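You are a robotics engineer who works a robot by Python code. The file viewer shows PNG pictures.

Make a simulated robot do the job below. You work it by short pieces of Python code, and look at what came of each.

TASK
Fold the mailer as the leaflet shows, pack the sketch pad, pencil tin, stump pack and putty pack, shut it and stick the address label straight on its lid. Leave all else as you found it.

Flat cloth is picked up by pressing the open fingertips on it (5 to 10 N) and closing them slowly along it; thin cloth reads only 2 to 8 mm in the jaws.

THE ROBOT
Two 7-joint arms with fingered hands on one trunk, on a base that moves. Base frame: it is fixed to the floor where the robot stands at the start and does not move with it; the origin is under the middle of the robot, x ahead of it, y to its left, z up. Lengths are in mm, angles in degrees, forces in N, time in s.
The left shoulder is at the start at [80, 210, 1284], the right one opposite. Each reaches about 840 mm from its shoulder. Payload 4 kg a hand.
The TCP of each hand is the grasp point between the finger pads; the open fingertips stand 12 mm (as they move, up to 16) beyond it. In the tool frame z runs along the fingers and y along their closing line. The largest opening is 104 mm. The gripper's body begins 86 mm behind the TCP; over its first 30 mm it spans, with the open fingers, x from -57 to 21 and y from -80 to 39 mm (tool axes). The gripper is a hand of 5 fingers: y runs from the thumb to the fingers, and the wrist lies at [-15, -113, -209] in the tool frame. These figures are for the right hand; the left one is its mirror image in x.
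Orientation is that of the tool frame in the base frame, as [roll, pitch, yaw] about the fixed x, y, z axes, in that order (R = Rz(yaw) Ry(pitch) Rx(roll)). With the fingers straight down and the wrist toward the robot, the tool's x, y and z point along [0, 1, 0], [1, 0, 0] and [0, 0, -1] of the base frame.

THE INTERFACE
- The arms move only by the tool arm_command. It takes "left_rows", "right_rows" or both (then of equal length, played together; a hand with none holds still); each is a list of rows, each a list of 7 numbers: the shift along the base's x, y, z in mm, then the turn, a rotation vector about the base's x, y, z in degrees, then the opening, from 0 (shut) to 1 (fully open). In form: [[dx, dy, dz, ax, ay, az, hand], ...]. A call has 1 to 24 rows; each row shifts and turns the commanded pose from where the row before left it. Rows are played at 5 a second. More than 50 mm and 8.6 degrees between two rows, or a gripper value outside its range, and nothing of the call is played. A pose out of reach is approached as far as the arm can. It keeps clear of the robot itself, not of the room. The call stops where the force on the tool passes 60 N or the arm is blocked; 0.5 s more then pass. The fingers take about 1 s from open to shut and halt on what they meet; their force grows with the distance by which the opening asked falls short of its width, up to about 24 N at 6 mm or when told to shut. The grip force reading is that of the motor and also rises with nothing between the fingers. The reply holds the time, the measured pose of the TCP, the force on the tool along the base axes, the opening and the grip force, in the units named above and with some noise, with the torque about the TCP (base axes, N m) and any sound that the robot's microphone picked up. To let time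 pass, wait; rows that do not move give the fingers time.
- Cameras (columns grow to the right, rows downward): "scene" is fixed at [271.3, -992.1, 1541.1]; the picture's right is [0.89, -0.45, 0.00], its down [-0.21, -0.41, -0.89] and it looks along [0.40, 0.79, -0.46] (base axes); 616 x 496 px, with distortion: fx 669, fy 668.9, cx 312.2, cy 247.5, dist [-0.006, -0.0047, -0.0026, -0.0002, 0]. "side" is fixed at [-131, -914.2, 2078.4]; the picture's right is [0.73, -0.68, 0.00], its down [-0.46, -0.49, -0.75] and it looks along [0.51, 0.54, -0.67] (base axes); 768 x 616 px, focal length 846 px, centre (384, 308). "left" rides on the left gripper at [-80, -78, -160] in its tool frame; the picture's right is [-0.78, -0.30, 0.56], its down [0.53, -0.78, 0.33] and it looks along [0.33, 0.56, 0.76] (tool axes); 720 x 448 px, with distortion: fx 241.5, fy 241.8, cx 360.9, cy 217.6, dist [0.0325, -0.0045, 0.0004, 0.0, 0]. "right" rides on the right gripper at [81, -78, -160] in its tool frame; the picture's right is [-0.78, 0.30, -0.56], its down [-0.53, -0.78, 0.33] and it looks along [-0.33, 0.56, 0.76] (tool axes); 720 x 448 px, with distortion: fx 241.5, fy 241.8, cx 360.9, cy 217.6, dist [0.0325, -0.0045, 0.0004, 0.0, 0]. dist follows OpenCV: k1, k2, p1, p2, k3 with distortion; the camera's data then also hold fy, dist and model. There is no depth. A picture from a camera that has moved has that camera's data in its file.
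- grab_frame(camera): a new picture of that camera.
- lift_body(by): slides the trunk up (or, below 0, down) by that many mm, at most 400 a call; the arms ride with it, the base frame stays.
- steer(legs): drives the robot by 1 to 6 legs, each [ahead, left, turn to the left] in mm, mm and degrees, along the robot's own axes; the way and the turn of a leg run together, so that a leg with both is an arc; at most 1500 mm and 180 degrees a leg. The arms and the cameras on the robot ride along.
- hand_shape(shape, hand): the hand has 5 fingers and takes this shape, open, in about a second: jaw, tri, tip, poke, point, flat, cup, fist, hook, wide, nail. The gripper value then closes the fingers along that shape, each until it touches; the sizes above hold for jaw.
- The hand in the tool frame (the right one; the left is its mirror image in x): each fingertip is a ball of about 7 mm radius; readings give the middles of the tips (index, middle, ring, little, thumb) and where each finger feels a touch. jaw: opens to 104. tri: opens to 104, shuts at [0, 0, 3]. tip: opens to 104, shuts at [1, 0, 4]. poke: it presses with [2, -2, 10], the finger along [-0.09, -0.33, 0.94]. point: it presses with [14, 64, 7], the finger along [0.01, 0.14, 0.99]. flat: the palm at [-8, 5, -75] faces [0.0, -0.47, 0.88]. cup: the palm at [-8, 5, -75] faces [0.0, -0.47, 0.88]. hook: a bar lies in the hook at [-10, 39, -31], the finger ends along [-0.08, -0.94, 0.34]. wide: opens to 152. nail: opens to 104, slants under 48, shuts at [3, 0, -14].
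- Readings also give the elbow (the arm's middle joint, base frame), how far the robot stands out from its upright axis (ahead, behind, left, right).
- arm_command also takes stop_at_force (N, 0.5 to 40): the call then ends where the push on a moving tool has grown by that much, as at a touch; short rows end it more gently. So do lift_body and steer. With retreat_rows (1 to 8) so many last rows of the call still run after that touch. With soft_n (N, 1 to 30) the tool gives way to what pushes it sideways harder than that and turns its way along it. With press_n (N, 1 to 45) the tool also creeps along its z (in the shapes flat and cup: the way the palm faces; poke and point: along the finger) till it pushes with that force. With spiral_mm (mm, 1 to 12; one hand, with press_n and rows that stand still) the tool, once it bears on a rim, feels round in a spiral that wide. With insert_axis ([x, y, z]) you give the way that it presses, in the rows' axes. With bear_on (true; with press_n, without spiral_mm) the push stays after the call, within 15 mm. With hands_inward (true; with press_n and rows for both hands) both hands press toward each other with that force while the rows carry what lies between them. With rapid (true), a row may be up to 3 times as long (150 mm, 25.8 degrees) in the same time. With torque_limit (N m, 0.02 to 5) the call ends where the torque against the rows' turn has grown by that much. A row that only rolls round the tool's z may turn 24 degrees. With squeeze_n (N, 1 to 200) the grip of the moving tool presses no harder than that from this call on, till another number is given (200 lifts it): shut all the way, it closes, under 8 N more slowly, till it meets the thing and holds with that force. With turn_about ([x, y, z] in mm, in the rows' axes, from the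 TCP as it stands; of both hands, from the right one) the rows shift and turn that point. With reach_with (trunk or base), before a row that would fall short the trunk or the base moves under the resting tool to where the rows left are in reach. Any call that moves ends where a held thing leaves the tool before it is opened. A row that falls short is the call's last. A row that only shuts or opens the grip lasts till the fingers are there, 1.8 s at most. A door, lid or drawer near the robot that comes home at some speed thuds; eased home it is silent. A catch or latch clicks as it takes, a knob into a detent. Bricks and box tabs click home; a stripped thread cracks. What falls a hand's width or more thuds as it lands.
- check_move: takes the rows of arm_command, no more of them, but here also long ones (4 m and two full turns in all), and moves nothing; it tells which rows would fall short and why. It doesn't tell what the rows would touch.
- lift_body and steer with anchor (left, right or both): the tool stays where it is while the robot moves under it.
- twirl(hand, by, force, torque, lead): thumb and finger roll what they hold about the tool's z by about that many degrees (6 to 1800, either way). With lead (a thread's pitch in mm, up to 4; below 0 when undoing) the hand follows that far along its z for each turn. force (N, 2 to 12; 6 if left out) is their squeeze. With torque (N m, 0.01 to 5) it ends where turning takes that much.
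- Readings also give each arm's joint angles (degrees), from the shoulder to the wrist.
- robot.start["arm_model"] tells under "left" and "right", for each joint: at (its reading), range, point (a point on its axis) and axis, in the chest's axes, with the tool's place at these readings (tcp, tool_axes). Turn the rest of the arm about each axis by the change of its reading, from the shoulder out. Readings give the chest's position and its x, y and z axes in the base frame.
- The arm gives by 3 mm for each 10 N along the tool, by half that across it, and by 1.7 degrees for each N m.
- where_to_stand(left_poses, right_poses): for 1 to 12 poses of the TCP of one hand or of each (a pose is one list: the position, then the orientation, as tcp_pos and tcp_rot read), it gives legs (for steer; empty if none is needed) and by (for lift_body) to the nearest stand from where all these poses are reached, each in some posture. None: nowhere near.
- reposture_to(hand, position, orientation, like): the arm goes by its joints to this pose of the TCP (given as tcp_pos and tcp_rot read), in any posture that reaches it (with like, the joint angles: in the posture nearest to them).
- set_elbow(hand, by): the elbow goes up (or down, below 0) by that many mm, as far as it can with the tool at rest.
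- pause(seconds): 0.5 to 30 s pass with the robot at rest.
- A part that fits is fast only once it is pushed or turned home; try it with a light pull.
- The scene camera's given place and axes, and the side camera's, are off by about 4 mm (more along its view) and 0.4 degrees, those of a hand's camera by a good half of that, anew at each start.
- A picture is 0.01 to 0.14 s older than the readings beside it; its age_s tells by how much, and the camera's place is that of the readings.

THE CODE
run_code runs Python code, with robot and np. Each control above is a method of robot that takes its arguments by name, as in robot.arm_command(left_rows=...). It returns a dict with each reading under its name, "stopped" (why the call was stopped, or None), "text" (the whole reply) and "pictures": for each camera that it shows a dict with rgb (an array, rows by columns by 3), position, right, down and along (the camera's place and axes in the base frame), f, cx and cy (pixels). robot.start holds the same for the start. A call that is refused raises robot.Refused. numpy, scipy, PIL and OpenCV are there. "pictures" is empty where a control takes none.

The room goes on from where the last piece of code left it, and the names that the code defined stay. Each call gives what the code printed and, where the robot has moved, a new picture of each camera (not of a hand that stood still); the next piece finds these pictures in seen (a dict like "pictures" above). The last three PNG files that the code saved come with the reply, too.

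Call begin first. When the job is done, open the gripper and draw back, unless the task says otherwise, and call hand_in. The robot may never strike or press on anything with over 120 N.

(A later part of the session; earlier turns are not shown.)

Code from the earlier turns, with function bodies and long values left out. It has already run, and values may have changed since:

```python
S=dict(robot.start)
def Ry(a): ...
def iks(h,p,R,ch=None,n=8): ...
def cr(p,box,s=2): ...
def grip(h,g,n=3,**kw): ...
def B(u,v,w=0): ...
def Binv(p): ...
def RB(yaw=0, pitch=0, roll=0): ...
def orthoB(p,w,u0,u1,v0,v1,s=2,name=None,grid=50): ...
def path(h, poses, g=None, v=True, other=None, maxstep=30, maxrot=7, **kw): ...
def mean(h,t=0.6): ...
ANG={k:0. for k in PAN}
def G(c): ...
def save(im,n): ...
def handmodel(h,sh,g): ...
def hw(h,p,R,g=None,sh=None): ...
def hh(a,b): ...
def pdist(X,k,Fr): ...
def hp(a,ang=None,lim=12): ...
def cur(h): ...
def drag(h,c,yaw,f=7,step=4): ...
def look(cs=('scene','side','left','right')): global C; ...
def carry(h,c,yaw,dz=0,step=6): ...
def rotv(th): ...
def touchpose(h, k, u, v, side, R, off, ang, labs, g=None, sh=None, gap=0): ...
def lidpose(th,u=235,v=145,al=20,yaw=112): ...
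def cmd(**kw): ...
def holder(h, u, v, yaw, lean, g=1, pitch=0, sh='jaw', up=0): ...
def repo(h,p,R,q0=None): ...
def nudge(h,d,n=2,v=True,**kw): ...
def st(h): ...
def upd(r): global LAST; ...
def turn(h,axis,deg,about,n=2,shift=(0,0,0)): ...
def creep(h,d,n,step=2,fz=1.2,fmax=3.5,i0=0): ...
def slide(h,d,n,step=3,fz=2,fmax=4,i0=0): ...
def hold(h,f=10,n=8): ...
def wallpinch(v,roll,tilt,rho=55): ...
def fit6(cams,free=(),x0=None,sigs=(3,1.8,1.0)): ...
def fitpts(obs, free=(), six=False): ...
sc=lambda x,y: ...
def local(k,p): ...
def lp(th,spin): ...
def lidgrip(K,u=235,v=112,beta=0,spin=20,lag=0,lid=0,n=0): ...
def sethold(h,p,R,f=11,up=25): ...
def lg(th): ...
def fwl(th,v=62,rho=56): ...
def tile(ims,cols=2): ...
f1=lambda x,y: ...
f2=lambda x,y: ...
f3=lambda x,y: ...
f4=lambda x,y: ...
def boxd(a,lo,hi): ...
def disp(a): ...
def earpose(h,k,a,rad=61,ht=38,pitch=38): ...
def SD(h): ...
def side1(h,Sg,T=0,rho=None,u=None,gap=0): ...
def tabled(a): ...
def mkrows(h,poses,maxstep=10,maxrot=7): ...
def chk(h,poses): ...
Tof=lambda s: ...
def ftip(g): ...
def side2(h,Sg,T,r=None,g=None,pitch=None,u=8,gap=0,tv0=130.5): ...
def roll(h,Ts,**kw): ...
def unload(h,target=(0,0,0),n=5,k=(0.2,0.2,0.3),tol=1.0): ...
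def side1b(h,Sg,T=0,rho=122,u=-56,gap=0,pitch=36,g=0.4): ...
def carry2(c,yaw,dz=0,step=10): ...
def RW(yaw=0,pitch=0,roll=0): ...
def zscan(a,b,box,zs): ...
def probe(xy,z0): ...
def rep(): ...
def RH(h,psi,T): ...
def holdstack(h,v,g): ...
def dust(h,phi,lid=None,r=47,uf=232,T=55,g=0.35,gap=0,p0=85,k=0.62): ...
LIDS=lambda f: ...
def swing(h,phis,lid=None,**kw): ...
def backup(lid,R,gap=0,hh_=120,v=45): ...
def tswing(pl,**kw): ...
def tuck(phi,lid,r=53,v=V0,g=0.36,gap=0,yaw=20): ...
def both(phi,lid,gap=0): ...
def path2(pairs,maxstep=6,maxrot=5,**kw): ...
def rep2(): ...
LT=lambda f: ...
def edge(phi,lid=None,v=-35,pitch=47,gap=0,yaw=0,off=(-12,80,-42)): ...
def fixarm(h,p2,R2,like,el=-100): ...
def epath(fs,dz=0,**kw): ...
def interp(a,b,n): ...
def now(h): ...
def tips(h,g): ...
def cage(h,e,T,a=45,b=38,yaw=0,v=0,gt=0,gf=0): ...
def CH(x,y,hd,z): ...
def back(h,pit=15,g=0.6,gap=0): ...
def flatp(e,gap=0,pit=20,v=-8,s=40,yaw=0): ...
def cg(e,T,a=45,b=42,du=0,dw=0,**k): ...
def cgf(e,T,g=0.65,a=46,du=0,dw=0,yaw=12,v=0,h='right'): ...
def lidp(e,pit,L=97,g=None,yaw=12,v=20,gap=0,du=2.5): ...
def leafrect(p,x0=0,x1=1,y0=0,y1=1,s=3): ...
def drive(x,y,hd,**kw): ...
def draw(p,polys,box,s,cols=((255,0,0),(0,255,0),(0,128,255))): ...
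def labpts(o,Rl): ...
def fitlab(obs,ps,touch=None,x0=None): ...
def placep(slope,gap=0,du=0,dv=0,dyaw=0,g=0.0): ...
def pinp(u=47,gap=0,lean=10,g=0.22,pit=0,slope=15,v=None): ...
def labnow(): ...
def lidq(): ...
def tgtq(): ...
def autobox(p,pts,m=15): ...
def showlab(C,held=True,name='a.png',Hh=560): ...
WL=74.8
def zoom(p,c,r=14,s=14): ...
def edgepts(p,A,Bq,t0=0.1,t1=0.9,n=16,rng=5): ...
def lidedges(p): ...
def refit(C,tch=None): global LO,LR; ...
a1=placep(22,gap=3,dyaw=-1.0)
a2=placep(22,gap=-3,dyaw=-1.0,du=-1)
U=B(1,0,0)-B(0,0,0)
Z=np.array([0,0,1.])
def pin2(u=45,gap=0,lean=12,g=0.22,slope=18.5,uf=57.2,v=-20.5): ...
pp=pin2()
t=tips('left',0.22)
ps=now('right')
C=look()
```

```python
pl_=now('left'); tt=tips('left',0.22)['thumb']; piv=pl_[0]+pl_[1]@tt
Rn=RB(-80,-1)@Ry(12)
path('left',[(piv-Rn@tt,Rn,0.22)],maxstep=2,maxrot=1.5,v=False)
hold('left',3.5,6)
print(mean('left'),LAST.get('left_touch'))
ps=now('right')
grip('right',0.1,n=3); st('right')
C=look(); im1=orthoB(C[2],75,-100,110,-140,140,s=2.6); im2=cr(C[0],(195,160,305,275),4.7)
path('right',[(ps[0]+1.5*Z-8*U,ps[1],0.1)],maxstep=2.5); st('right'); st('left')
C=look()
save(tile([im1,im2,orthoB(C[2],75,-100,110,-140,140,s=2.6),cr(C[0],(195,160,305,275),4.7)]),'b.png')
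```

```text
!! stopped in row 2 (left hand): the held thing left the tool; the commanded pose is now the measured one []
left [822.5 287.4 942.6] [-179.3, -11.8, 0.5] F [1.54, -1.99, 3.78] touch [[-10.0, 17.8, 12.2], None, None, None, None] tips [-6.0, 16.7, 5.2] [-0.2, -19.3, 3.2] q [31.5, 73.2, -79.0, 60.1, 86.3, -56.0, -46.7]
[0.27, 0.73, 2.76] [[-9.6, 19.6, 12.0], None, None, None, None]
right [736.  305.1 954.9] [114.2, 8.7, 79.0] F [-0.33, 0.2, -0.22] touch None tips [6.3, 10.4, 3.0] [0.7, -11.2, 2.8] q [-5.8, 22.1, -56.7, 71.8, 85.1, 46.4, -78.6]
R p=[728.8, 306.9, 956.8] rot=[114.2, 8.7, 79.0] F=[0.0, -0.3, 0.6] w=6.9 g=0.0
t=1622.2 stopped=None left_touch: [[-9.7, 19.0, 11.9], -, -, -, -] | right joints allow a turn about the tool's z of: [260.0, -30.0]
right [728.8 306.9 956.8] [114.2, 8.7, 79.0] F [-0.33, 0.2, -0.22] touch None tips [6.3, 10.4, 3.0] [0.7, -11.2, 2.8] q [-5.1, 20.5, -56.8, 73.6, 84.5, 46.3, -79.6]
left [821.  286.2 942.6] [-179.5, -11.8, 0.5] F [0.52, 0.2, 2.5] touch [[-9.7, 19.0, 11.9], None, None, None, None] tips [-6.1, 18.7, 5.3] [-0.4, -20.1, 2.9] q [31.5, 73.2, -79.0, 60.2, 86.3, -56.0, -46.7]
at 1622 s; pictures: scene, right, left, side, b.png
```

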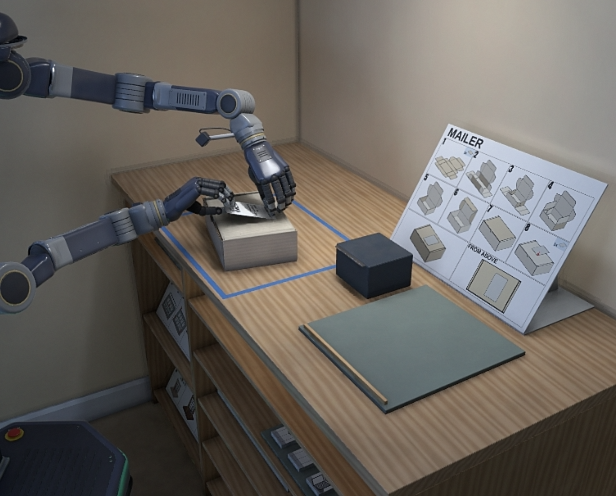

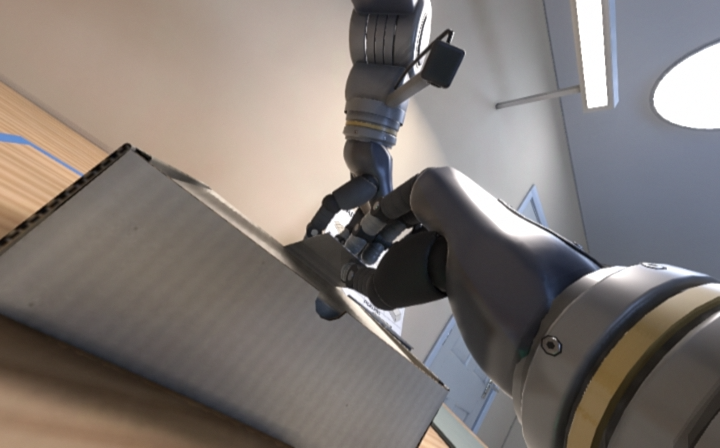

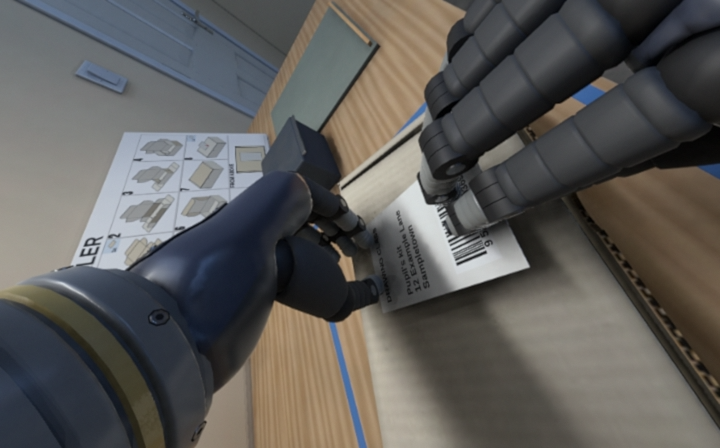

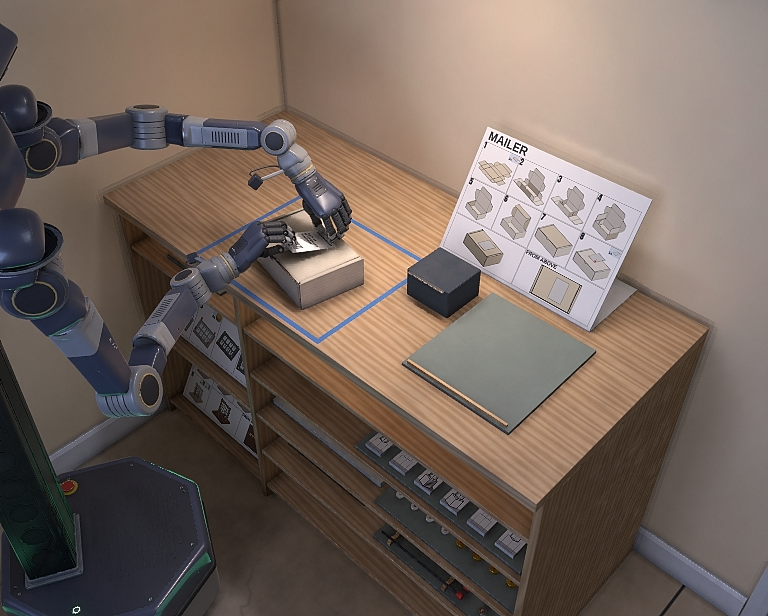

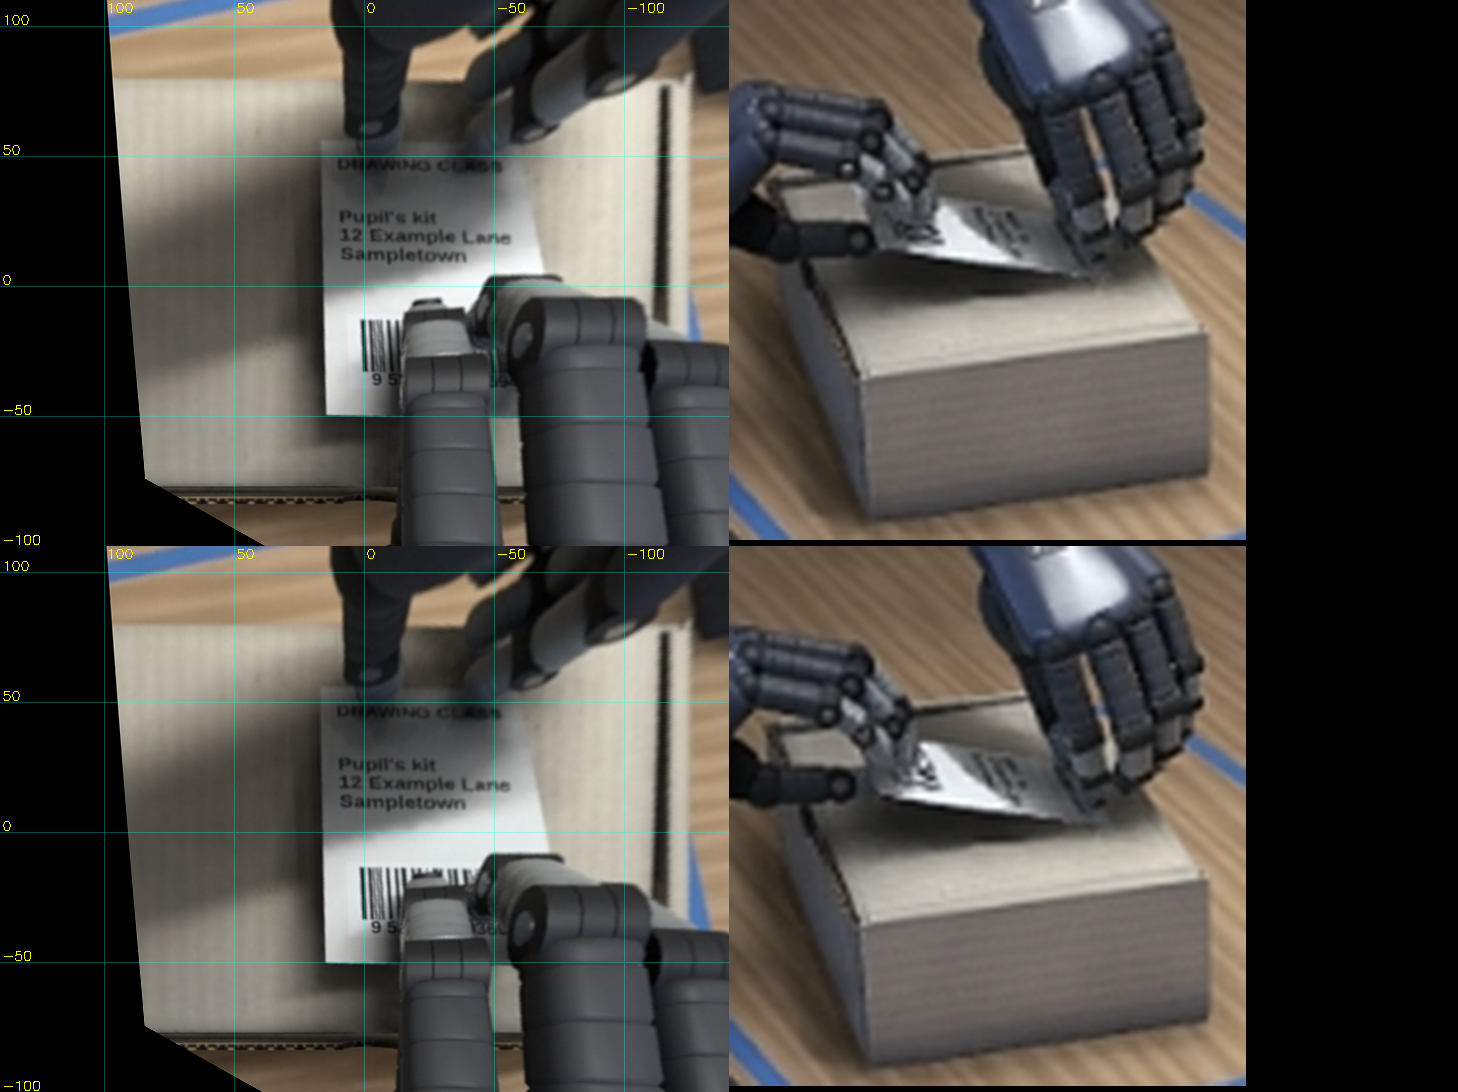

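```python
hold('left',3,5); print(LAST.get('left_still pressing with'),LAST.get('stopped'))
path('right',[(ps[0]+1.5*Z-16*U,ps[1],0.1),(ps[0]+0*Z-24*U,ps[1],0.1),(ps[0]+1*Z-34*U,ps[1],0.1)],maxstep=2); print(LAST.get('heard'))
st('right'); print(mean('left'),LAST.get('heard')); st('left')
C=look()
save(tile([orthoB(C[2],75,-100,110,-140,140,s=3),cr(C[0],(195,160,305,275),5.5)]),'b.png')
```

```text
left [820.9 286.8 940.8] [-179.6, -11.8, 0.5] F [0.05, -0.28, 1.88] touch [[-10.4, 18.3, 11.4], None, None, None, None] tips [-5.7, 17.5, 4.1] [-0.4, -20.1, 2.9] q [31.4, 73.1, -79.0, 60.1, 86.3, -55.8, -46.8]
3 None
R p=[702.3, 310.8, 956.0] rot=[114.1, 8.7, 78.9] F=[0.3, 0.3, -0.1] w=8.8 g=0.1
t=1627.1 stopped=None left_still pressing with: 3 | left_touch: [[-8.0, 19.3, 12.5], -, -, -, -] | right joints allow a turn about the tool's z of: [260.0, -30.0]
None
right [702.3 310.8 956. ] [114.1, 8.7, 78.9] F [0.1, -0.04, -0.26] touch None tips [6.4, 11.4, 3.8] [-0.2, -12.6, 2.0] q [-2.5, 15.0, -57.6, 78.6, 81.2, 45.3, -81.2]
[0.29, -0.57, 3.91] None
left [821.7 286.2 939.8] [-179.6, -11.8, 0.6] F [0.29, -0.57, 3.91] touch [[-10.1, 18.9, 12.3], None, None, None, None] tips [-5.7, 17.5, 4.1] [-0.4, -20.1, 2.9] q [31.4, 72.8, -78.8, 59.9, 86.1, -55.8, -47.0]
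at 1628 s; pictures: scene, right, side, b.png
```

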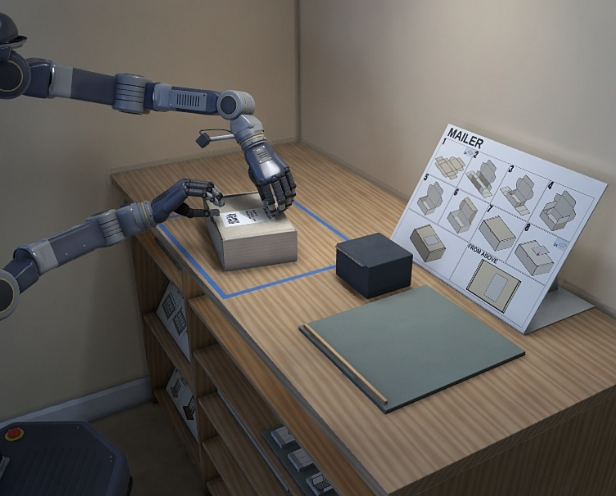

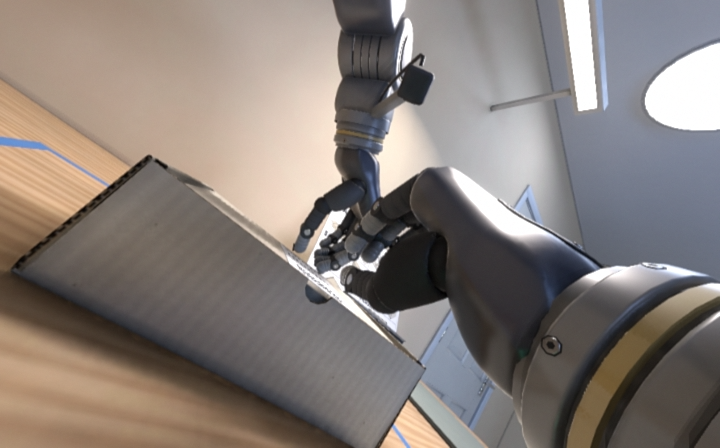

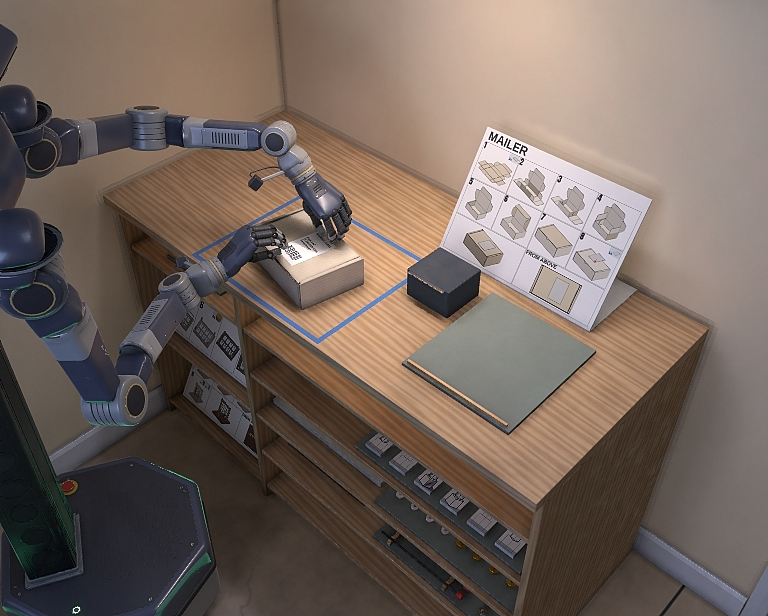

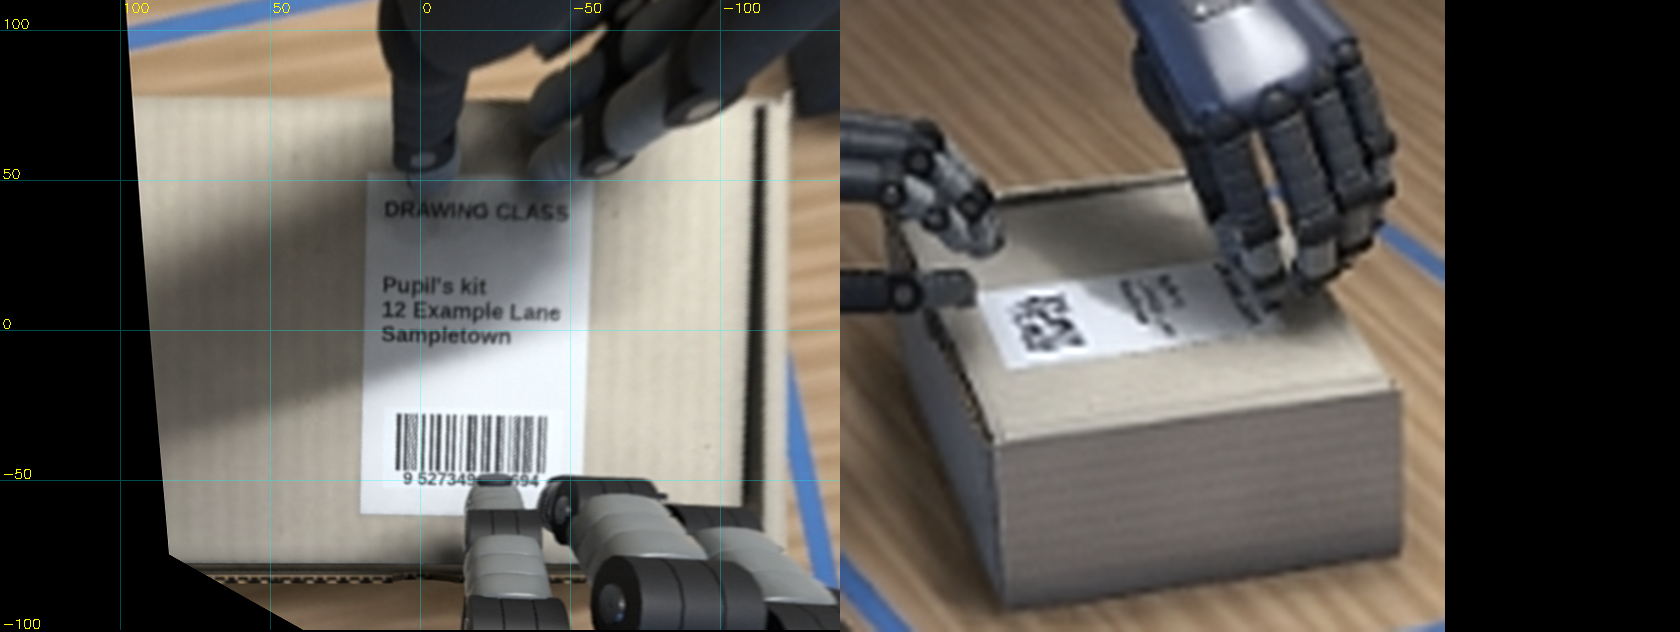

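```python
path('right',[(ps[0]+25*Z-60*U,ps[1],0.1),(B(-150,-130,190),RB(10,45),0.3)],maxstep=15); st('right')
hold('left',9,8); print(LAST.get('heard'))
pl_=now('left')
Rp=RB(-86,1)@Ry(3)
def prs(u,v=-20,gap=0,g=0.35): return (B(u,v,75.2-(79.5-u)*0.028+13+gap),Rp,g)
path('left',[(pl_[0]+12*Z,pl_[1],0.22)],maxstep=4,v=False)
for u in (22,-14,-48):
    print(hh(hw('left',*prs(u),'jaw'),cur('right')))
    path('left',[prs(u,gap=12),prs(u,gap=3)],maxstep=8,v=False)
    hold('left',10,12); print(u,mean('left',1.0),Binv(now('left')[0]),LAST.get('left_touch'),LAST.get('heard'))
    path('left',[prs(u,gap=12)],maxstep=4,v=False)
path('left',[(B(50,40,170),RB(-85,5)@Ry(8),0.35)],maxstep=15)
C=look()
save(tile([orthoB(C[2],73.5,-100,110,-140,140,s=3),orthoB(C[3],73.5,-100,110,-140,140,s=3),cr(C[0],(195,160,305,275),5.5),cr(C[1],(240,195,375,315),5.5)]),'b.png')
```

```text
R p=[606.2, 212.6, 1040.3] rot=[135.1, 0.3, 90.2] F=[0.5, 0.7, -0.8] w=30.1 g=0.0
t=1631.8 stopped=None left_still pressing with: 3 | left_touch: [[-9.5, 19.0, 12.0], -, -, -, -] | right joints allow a turn about the tool's z of: [300.0, -70.0]
right [ 606.2  212.6 1040.3] [135.1, 0.3, 90.2] F [0.07, -0.2, -0.04] touch None tips [5.9, 22.9, 4.3] [-0.3, -24.0, 2.7] q [52.8, 56.0, -108.3, 123.6, 156.8, 51.3, -103.7]
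left [822.1 286.2 940.2] [-179.8, -11.9, 0.6] F [-0.28, 0.87, 7.84] touch [[-9.3, 17.9, 11.7], None, None, None, None] tips [-5.4, 16.6, 3.7] [-0.4, -20.1, 2.9] q [31.4, 72.4, -78.5, 59.8, 86.1, -55.6, -47.4]
None
(147.4, 'index', 'index')
left [795.3 292.7 937. ] [179.5, -2.9, -5.7] F [-0.58, 0.76, 8.82] touch [None, None, None, None, [-4.0, -29.5, 12.1]] tips [-6.0, 24.7, 3.6] [0.0, -26.0, 2.6] q [29.8, 71.4, -74.0, 54.2, 94.3, -66.0, -56.3]
22 [-0.51, 0.38, 10.78] [ 22.4 -18.   87.4] [None, None, None, None, [-4.0, -29.6, 12.4]] None
(117.7, 'index', 'index')
left [758.4 295.3 936.2] [178.8, -3.1, -5.7] F [-0.19, -0.02, 8.81] touch [[-9.1, 29.2, 13.4], None, None, None, [-4.1, -27.4, 11.9]] tips [-6.1, 28.6, 4.2] [0.3, -24.1, 3.0] q [35.3, 69.1, -76.6, 66.4, 91.4, -64.0, -49.3]
-14 [-0.77, -3.67, 11.03] [-14.3 -21.5  86.3] [None, None, None, None, [-4.7, -31.9, 12.4]] None
(91.4, 'index', 'index')
left [725.7 301.9 934.2] [179.3, -3.0, -5.6] F [0.04, 1.04, 9.03] touch [None, None, None, None, [-4.3, -29.8, 11.9]] tips [-6.0, 25.0, 3.8] [-0.8, -27.0, 3.7] q [39.4, 67.5, -79.0, 75.9, 87.8, -63.4, -43.2]
-48 [0.44, 1.5, 9.54] [-48.2 -19.6  84.8] [[-10.4, 27.1, 13.0], None, None, None, [-3.3, -30.2, 12.1]] None
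L p=[833.8, 344.6, 1019.7] rot=[174.9, -8.0, -4.0] F=[-0.4, 0.5, -0.8] w=37.7 g=0.0
t=1657.2 stopped=None left joints allow a turn about the tool's z of: [50.0, -200.0]
at 1657 s; pictures: scene, right, left, side, b.png
```

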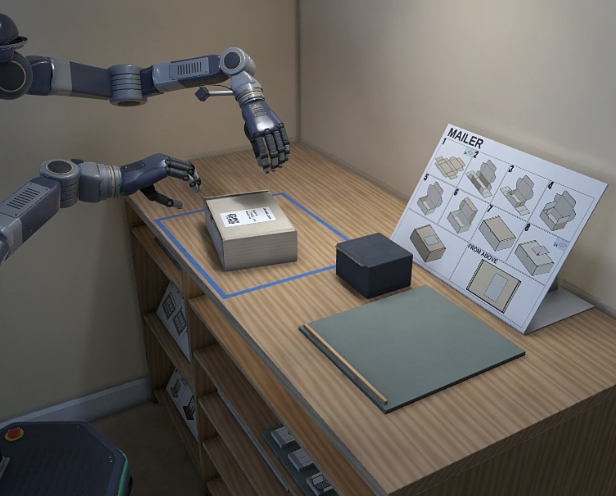

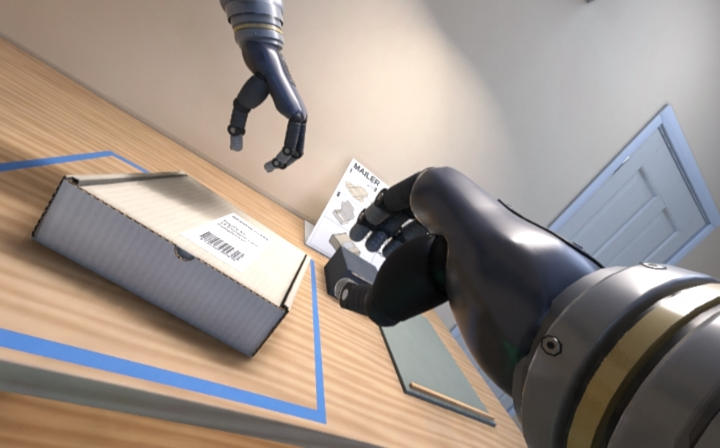

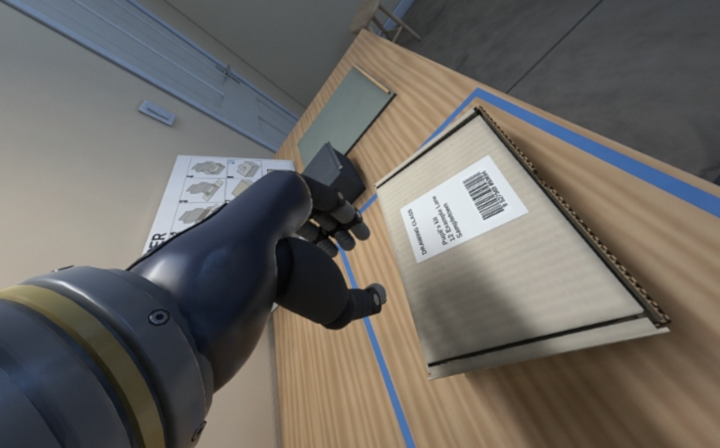

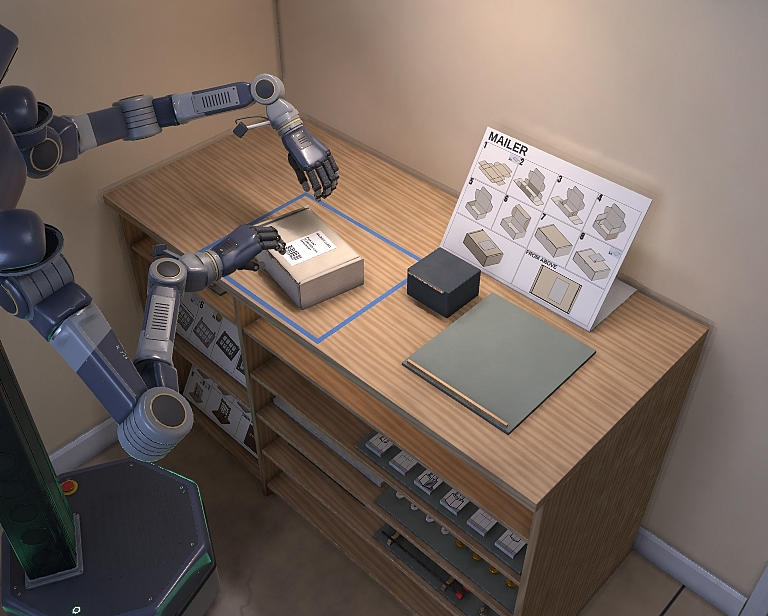

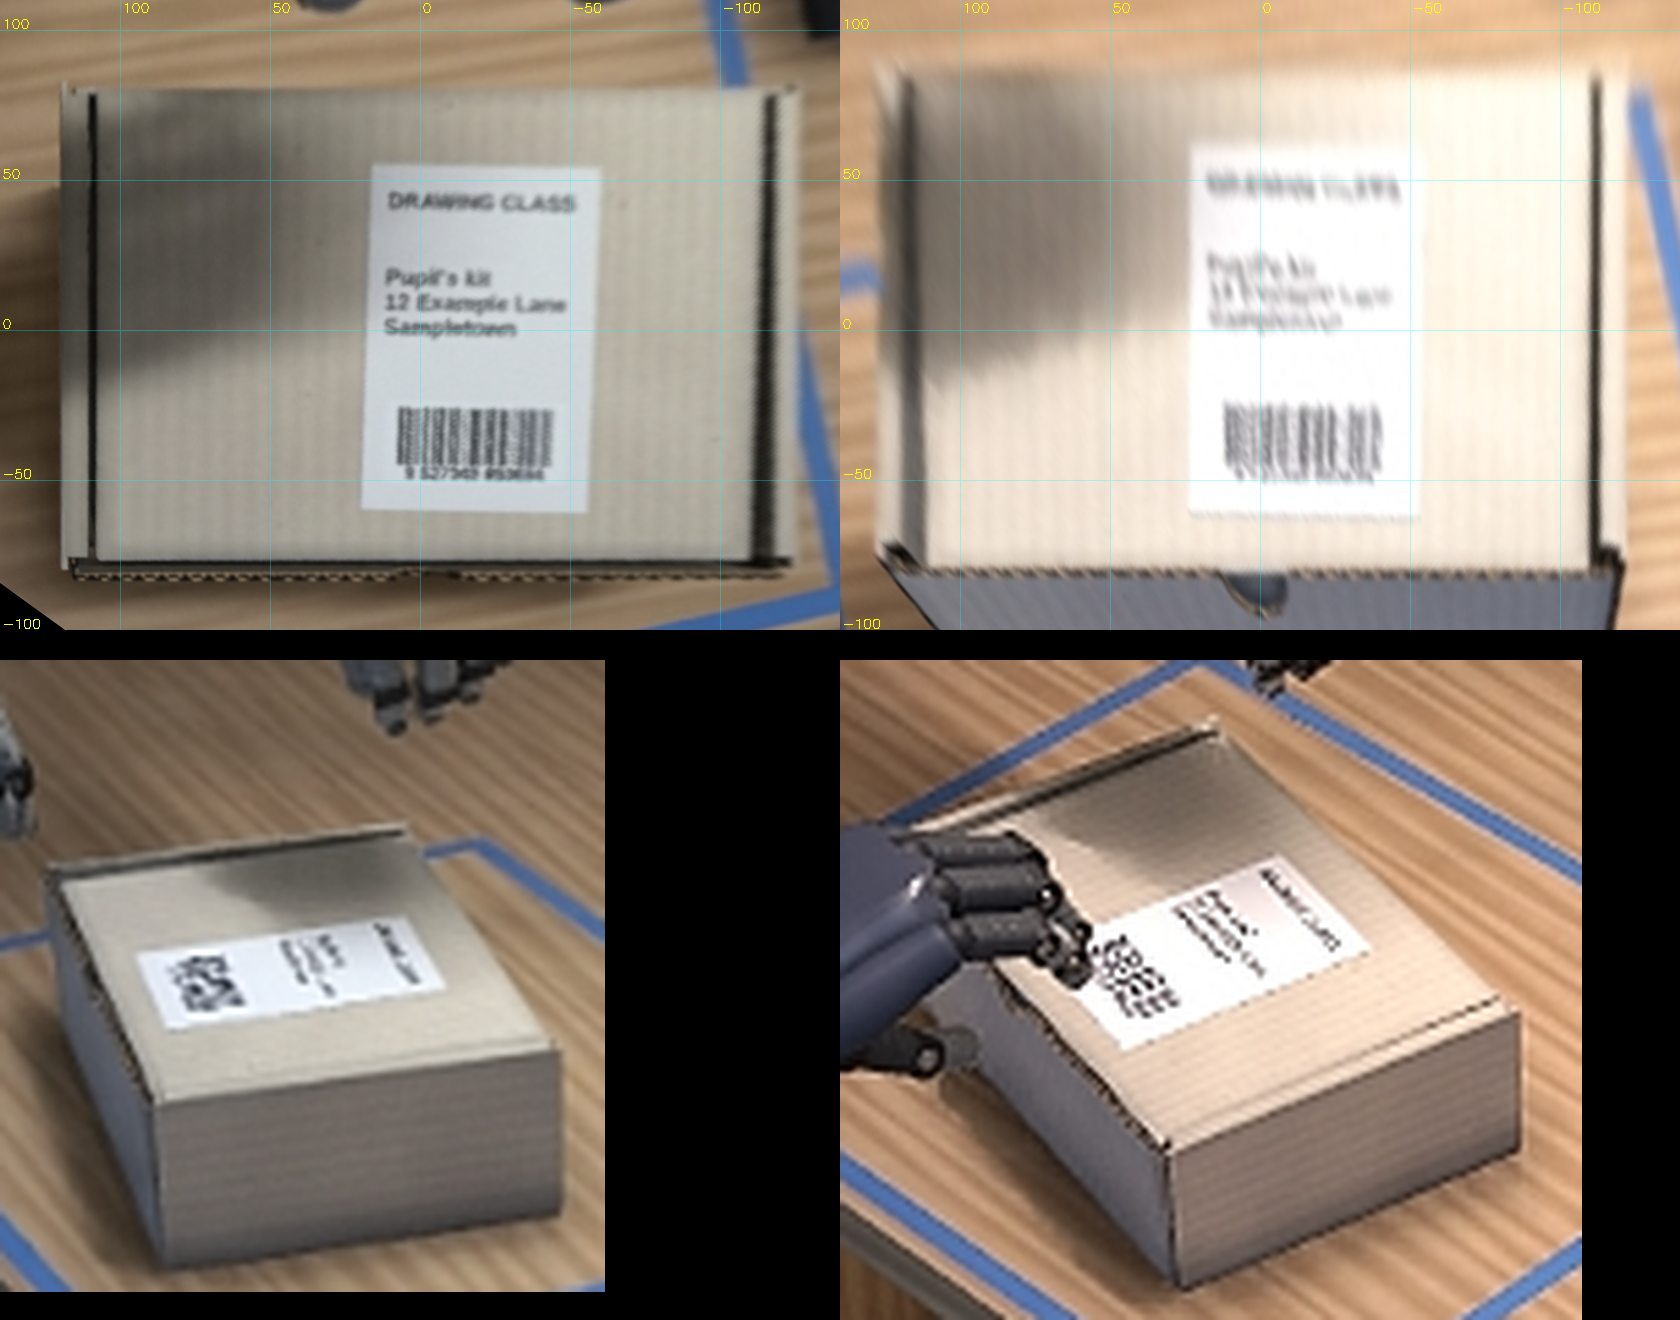

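```python
RH_=RB(65,20); HRp=(B(-30,-92,74+15),RH_,0.0)
def rub(u,v,gap=0): return (B(u,v,75.2-(79.5-u)*0.028+12+gap),RB(-90,8)@Ry(8),0.0)
print(hp(hw('right',*HRp,'jaw'),dict(ANG,lid=91.5),lim=10))
for u in (-48,0,40):
    for v in (8,-20,-45): print(u,v,hh(hw('left',*rub(u,v),'jaw'),hw('right',*HRp,'jaw')),end=' | ')
    print()
seq=interp(now('right'),(HRp[0]+[-10,-10,70],RH_,0.0),5)
for s in seq: print(hp(hw('right',*s,'jaw'),lim=25),hh(hw('right',*s,'jaw'),cur('left')))
chk('right',seq+[HRp]); print(iks('right',HRp[0],HRp[1]))
```

```text
lid/thumb:5 lid/middle:6 lid/index:8 lid/ring:10
-48 8 (39.8, 'ring', 'index') | -48 -20 (12.3, 'ring', 'index') | -48 -45 (-10.5, 'ring', 'index') | 
0 8 (46.2, 'middle', 'middle') | 0 -20 (19.9, 'middle', 'middle') | 0 -45 (-3.6, 'index', 'middle') | 
40 8 (59.0, 'index', 'middle') | 40 -20 (34.2, 'index', 'ring') | 40 -45 (13.6, 'index', 'ring') | 
 (174.4, 'index', 'index')
 (154.7, 'index', 'index')
 (136.5, 'index', 'index')
 (115.5, 'middle', 'index')
 (94.0, 'ring', 'index')
every row is in reach
right fingertips at the last pose, as now bent (base frame): [[739.0, 251.0, 944.0], [753.0, 241.0, 944.0], [766.0, 231.0, 947.0], [777.0, 219.0, 959.0], [719.0, 211.0, 929.0]]
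[(array([ 19.4,  74.9, -93.6,  54.7, 134. , -44.9, -71.8]), 0.0, 30.0, array([ 355.,   -6., 1154.])), (array([ 19.4,  75.6, -95. ,  54.7, -44.2,  44.4, 107.5]), 0.0, 48.4, array([ 356.,   -7., 1158.]))]
at 1657 s; pictures: scene, side
```

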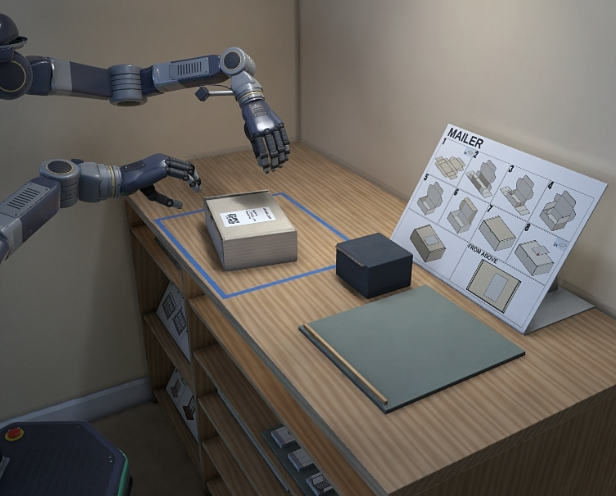

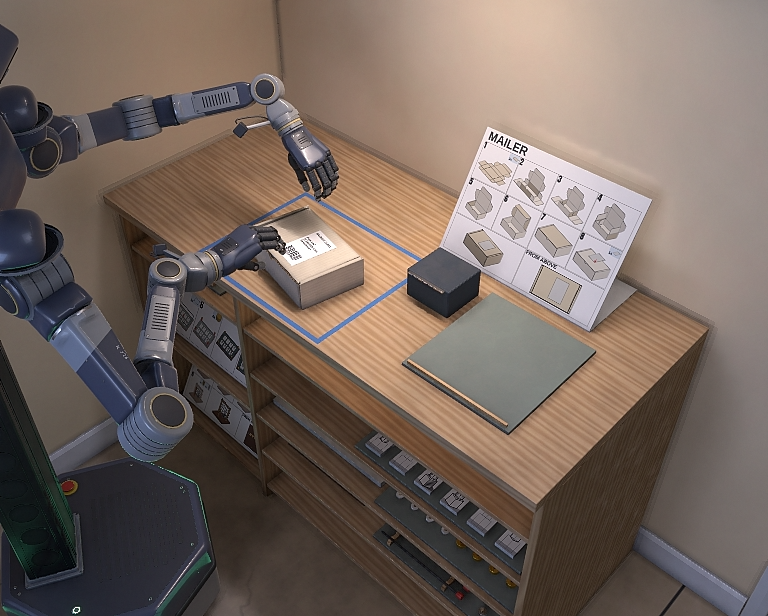

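```python
def rub(u,v,gap=0,pit=8): return (B(u,v,75.2-(79.5-u)*0.028+12+gap),RB(-90,pit)@Ry(8),0.0)
path('left',[rub(42,8,gap=40)],maxstep=15,v=False)
for u,v in ((42,8),(42,-20),(15,-46),(15,-20),(-10,-20),(-45,-20)):
    path('left',[rub(u,v,gap=10),rub(u,v,gap=2)],maxstep=10,v=False)
    hold('left',10,8); print(u,v,mean('left',0.6),LAST.get('heard'))
    path('left',[rub(u,v,gap=10)],maxstep=5,v=False)
path('left',[rub(-5,-15,gap=60,pit=18)],maxstep=15,v=False)
RH_=RB(65,35); HRp=(B(-30,-90,74+14),RH_,0.0)
print(hp(hw('right',*HRp,'jaw'),dict(ANG,lid=91.5),lim=10),[hh(hw('left',*rub(u,-15,pit=18),'jaw'),hw('right',*HRp,'jaw')) for u in (-10,0,10)])
seq=interp(now('right'),(HRp[0]+[-10,-25,50],RH_,0.0),5)
print([hh(hw('right',*s,'jaw'),cur('left')) for s in seq])
chk('right',seq+[HRp])
```

```text
left [821.  313.8 935.3] [171.6, -8.5, -8.7] F [1.09, -1.73, 8.27] touch None tips [-8.2, -2.6, 2.2] [2.2, 2.7, 0.5] q [34.2, 66.9, -67.7, 52.6, 97.1, -65.8, -72.2]
42 8 [-0.77, -0.11, 10.15] None
left [814.  286.8 935.6] [171.6, -8.1, -8.1] F [1.16, -0.44, 8.5] touch None tips [-4.6, -4.4, 1.3] [0.8, 9.1, -2.3] q [30.4, 66.7, -66.7, 51.7, 95.3, -64.1, -69.2]
42 -20 [2.26, -1.33, 10.08] None
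left [784.1 265.8 935.2] [171.9, -7.7, -8.7] F [-0.57, 0.24, 8.07] touch None tips [-5.2, -3.6, 0.9] [2.2, 10.6, -2.8] q [30.5, 64.6, -67.8, 58.8, 91.2, -62.4, -62.7]
15 -46 [-0.99, 0.53, 9.4] None
left [789.6 291.7 936.4] [172.0, -8.3, -8.6] F [0.97, 0.04, 8.26] touch None tips [-4.5, -3.8, 1.0] [2.2, 10.6, -2.8] q [34.1, 63.5, -66.7, 60.6, 90.5, -64.6, -64.5]
15 -20 [1.57, 0.15, 9.33] None
left [762.6 296.5 935. ] [171.4, -8.0, -8.5] F [-0.37, -0.17, 7.88] touch None tips [-4.5, -3.8, 1.0] [2.2, 10.6, -2.8] q [37.8, 60.3, -67.6, 68.7, 87.4, -64.5, -60.4]
-10 -20 [-0.93, 0.05, 9.96] None
left [728.6 299.7 932.4] [171.8, -7.9, -8.5] F [0.05, 0.46, 8.79] touch None tips [-4.3, -4.0, 0.6] [2.2, 10.6, -2.8] q [41.7, 57.0, -69.7, 78.2, 82.8, -64.7, -54.4]
-45 -20 [-0.3, 0.97, 10.56] None
lid/thumb:3 lid/middle:7 lid/index:9 IR/thumb:10 PR/thumb:10 [(32.1, 'index', 'index'), (35.5, 'index', 'index'), (40.3, 'index', 'index')]
[(109.9, 'index', 'index'), (93.2, 'index', 'index'), (78.1, 'index', 'index'), (67.2, 'index', 'index'), (61.0, 'index', 'index')]
every row is in reach
right fingertips at the last pose, as now bent (base frame): [[739.0, 252.0, 948.0], [752.0, 241.0, 947.0], [765.0, 231.0, 950.0], [775.0, 217.0, 961.0], [721.0, 216.0, 922.0]]
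at 1689 s; pictures: scene, left, side
```

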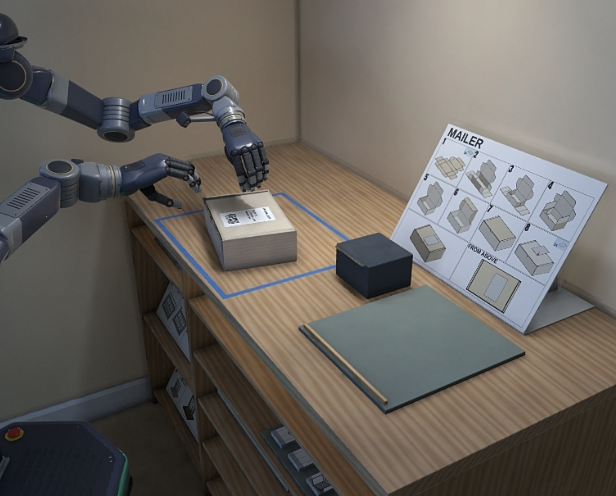

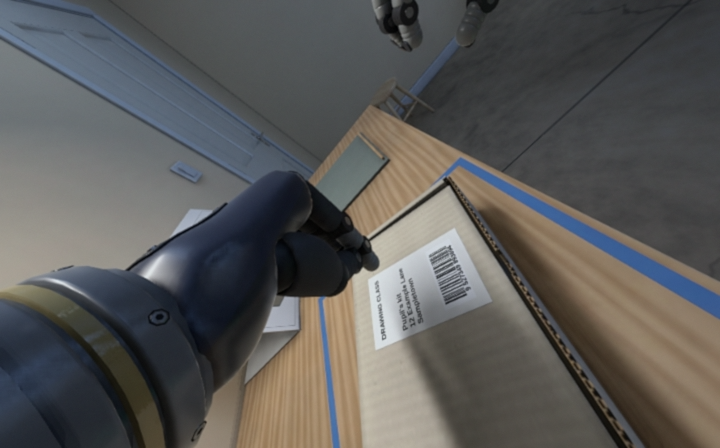

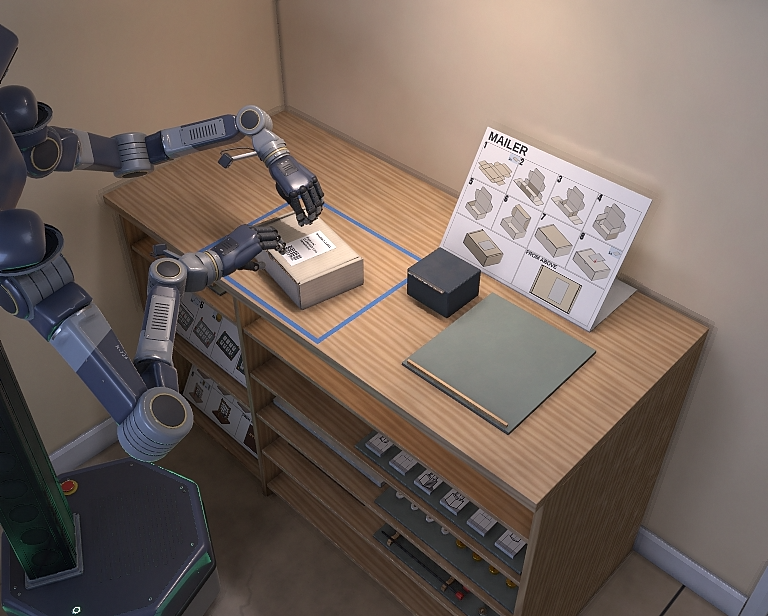

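```python
HRp=(B(-30,-88,74+15),RH_,0.08)
seq=[(s[0],s[1],0.08) for s in seq]
path('right',seq+[HRp],maxstep=15); hold('right',12,10)
r0=lambda u,gap=0:(B(u,-12,75.2-(79.5-u)*0.028+11+gap),RB(-90,-4)@Ry(4),0.12)
print([hh(hw('left',*r0(u,g_),'jaw'),cur('right')) for u,g_ in ((5,40),(5,0),(15,0))])
C=look(); im0=orthoB(C[2],73.5,-100,110,-140,140,s=2.8)
```

```text
R p=[731.7, 232.4, 939.5] rot=[145.1, -0.5, 144.9] F=[0.1, -1.6, 3.1] w=8.4 g=0.0
t=1692.3 stopped=None right_touch: [-, -, -, -, [2.7, -12.8, 12.3]] | right joints allow a turn about the tool's z of: [70.0, -50.0]
right [731.7 231.2 939.9] [145.0, -0.6, 145.1] F [-1.36, -2.61, 11.26] touch [None, None, None, None, [4.0, -12.3, 12.3]] tips [6.3, 10.8, 3.6] [0.2, -10.3, 1.9] q [22.1, 62.1, -79.5, 52.1, 136.1, -49.3, -86.4]
[(20.8, 'index', 'middle'), (17.9, 'index', 'index'), (22.3, 'index', 'middle')]
at 1695 s; pictures: scene, right, side
```

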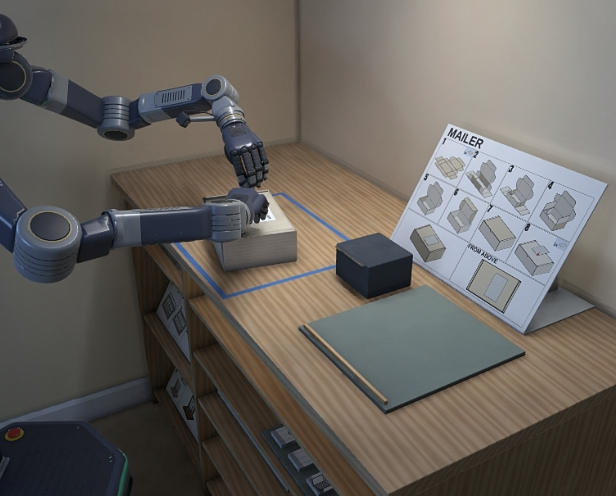

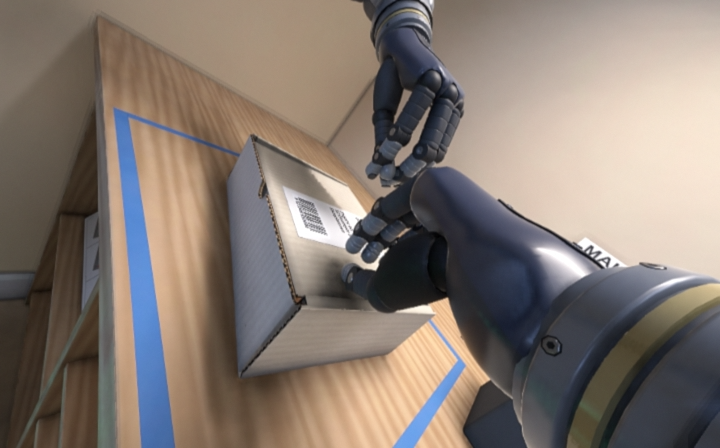

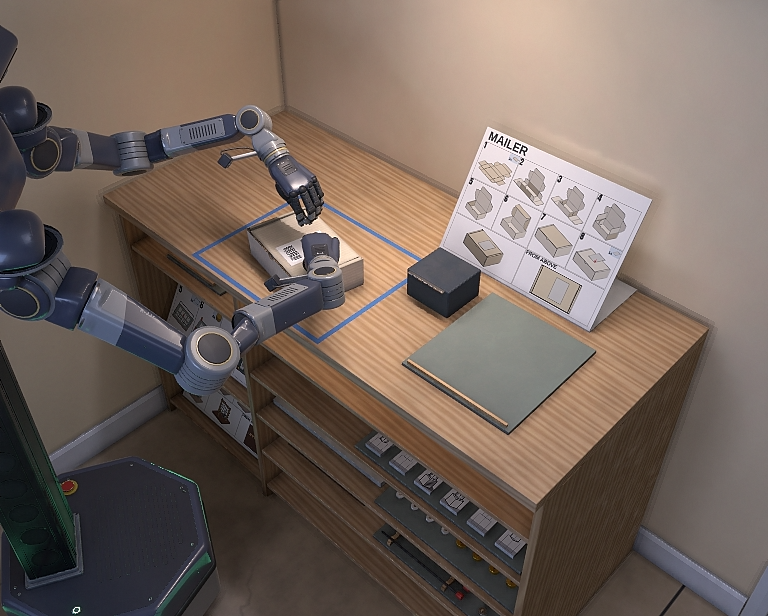

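```python
r0=lambda u,gap=0:(B(u,-12,75.2-(79.5-u)*0.028+11+gap),RB(-90,2)@Ry(4),0.12)
path('left',[r0(8,40),r0(8,12),r0(8,3)],maxstep=8,v=False)
hold('left',4,6)
C=look(); A0=C[3]
r=cmd(left_rows=[[*(U*1.0),0,0,0,0.12]]*8+[[0,0,0,0,0,0,0.12]]*2,press_n=4,insert_axis=[0,0,-1])
print(LAST.get('left_mean force'),S['left_force'],S['right_force'],Binv(now('left')[0]),LAST.get('left_touch'),LAST.get('stopped'))
pl_=now('left'); path('left',[(pl_[0]+12*Z,pl_[1],0.12)],maxstep=4,v=False)
path('left',[(B(20,40,160),RB(-88,8)@Ry(6),0.35)],maxstep=15)
C=look(); A1=C[3]
save(tile([cr(A0,(220,125,400,325),4),cr(A1,(220,125,400,325),4),orthoB(C[2],73.5,-100,110,-140,140,s=2.8),im0]),'b.png')
```

```text
left [782.8 300.1 933.5] [177.8, -3.7, -9.4] F [0.19, -0.31, 1.71] touch None tips [-4.3, -2.2, -2.4] [1.4, 9.1, -4.4] q [31.6, 65.8, -66.8, 58.2, 88.5, -70.2, -60.3]
[-1.87, 0.12, 4.08] [-2.0, 0.1, 4.9] [2.2, 0.1, 10.6] [ 16.4 -12.9  82.6] None None
L p=[803.8, 347.8, 1010.9] rot=[172.0, -5.8, -6.6] F=[0.0, 0.4, 0.8] w=34.2 g=0.1
t=1704.3 stopped=None right_still pressing with: 12 | right_touch: [-, -, -, -, [3.9, -14.1, 11.7]] | left joints allow a turn about the tool's z of: [70.0, -220.0]
at 1704 s; pictures: scene, left, side, b.png
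```

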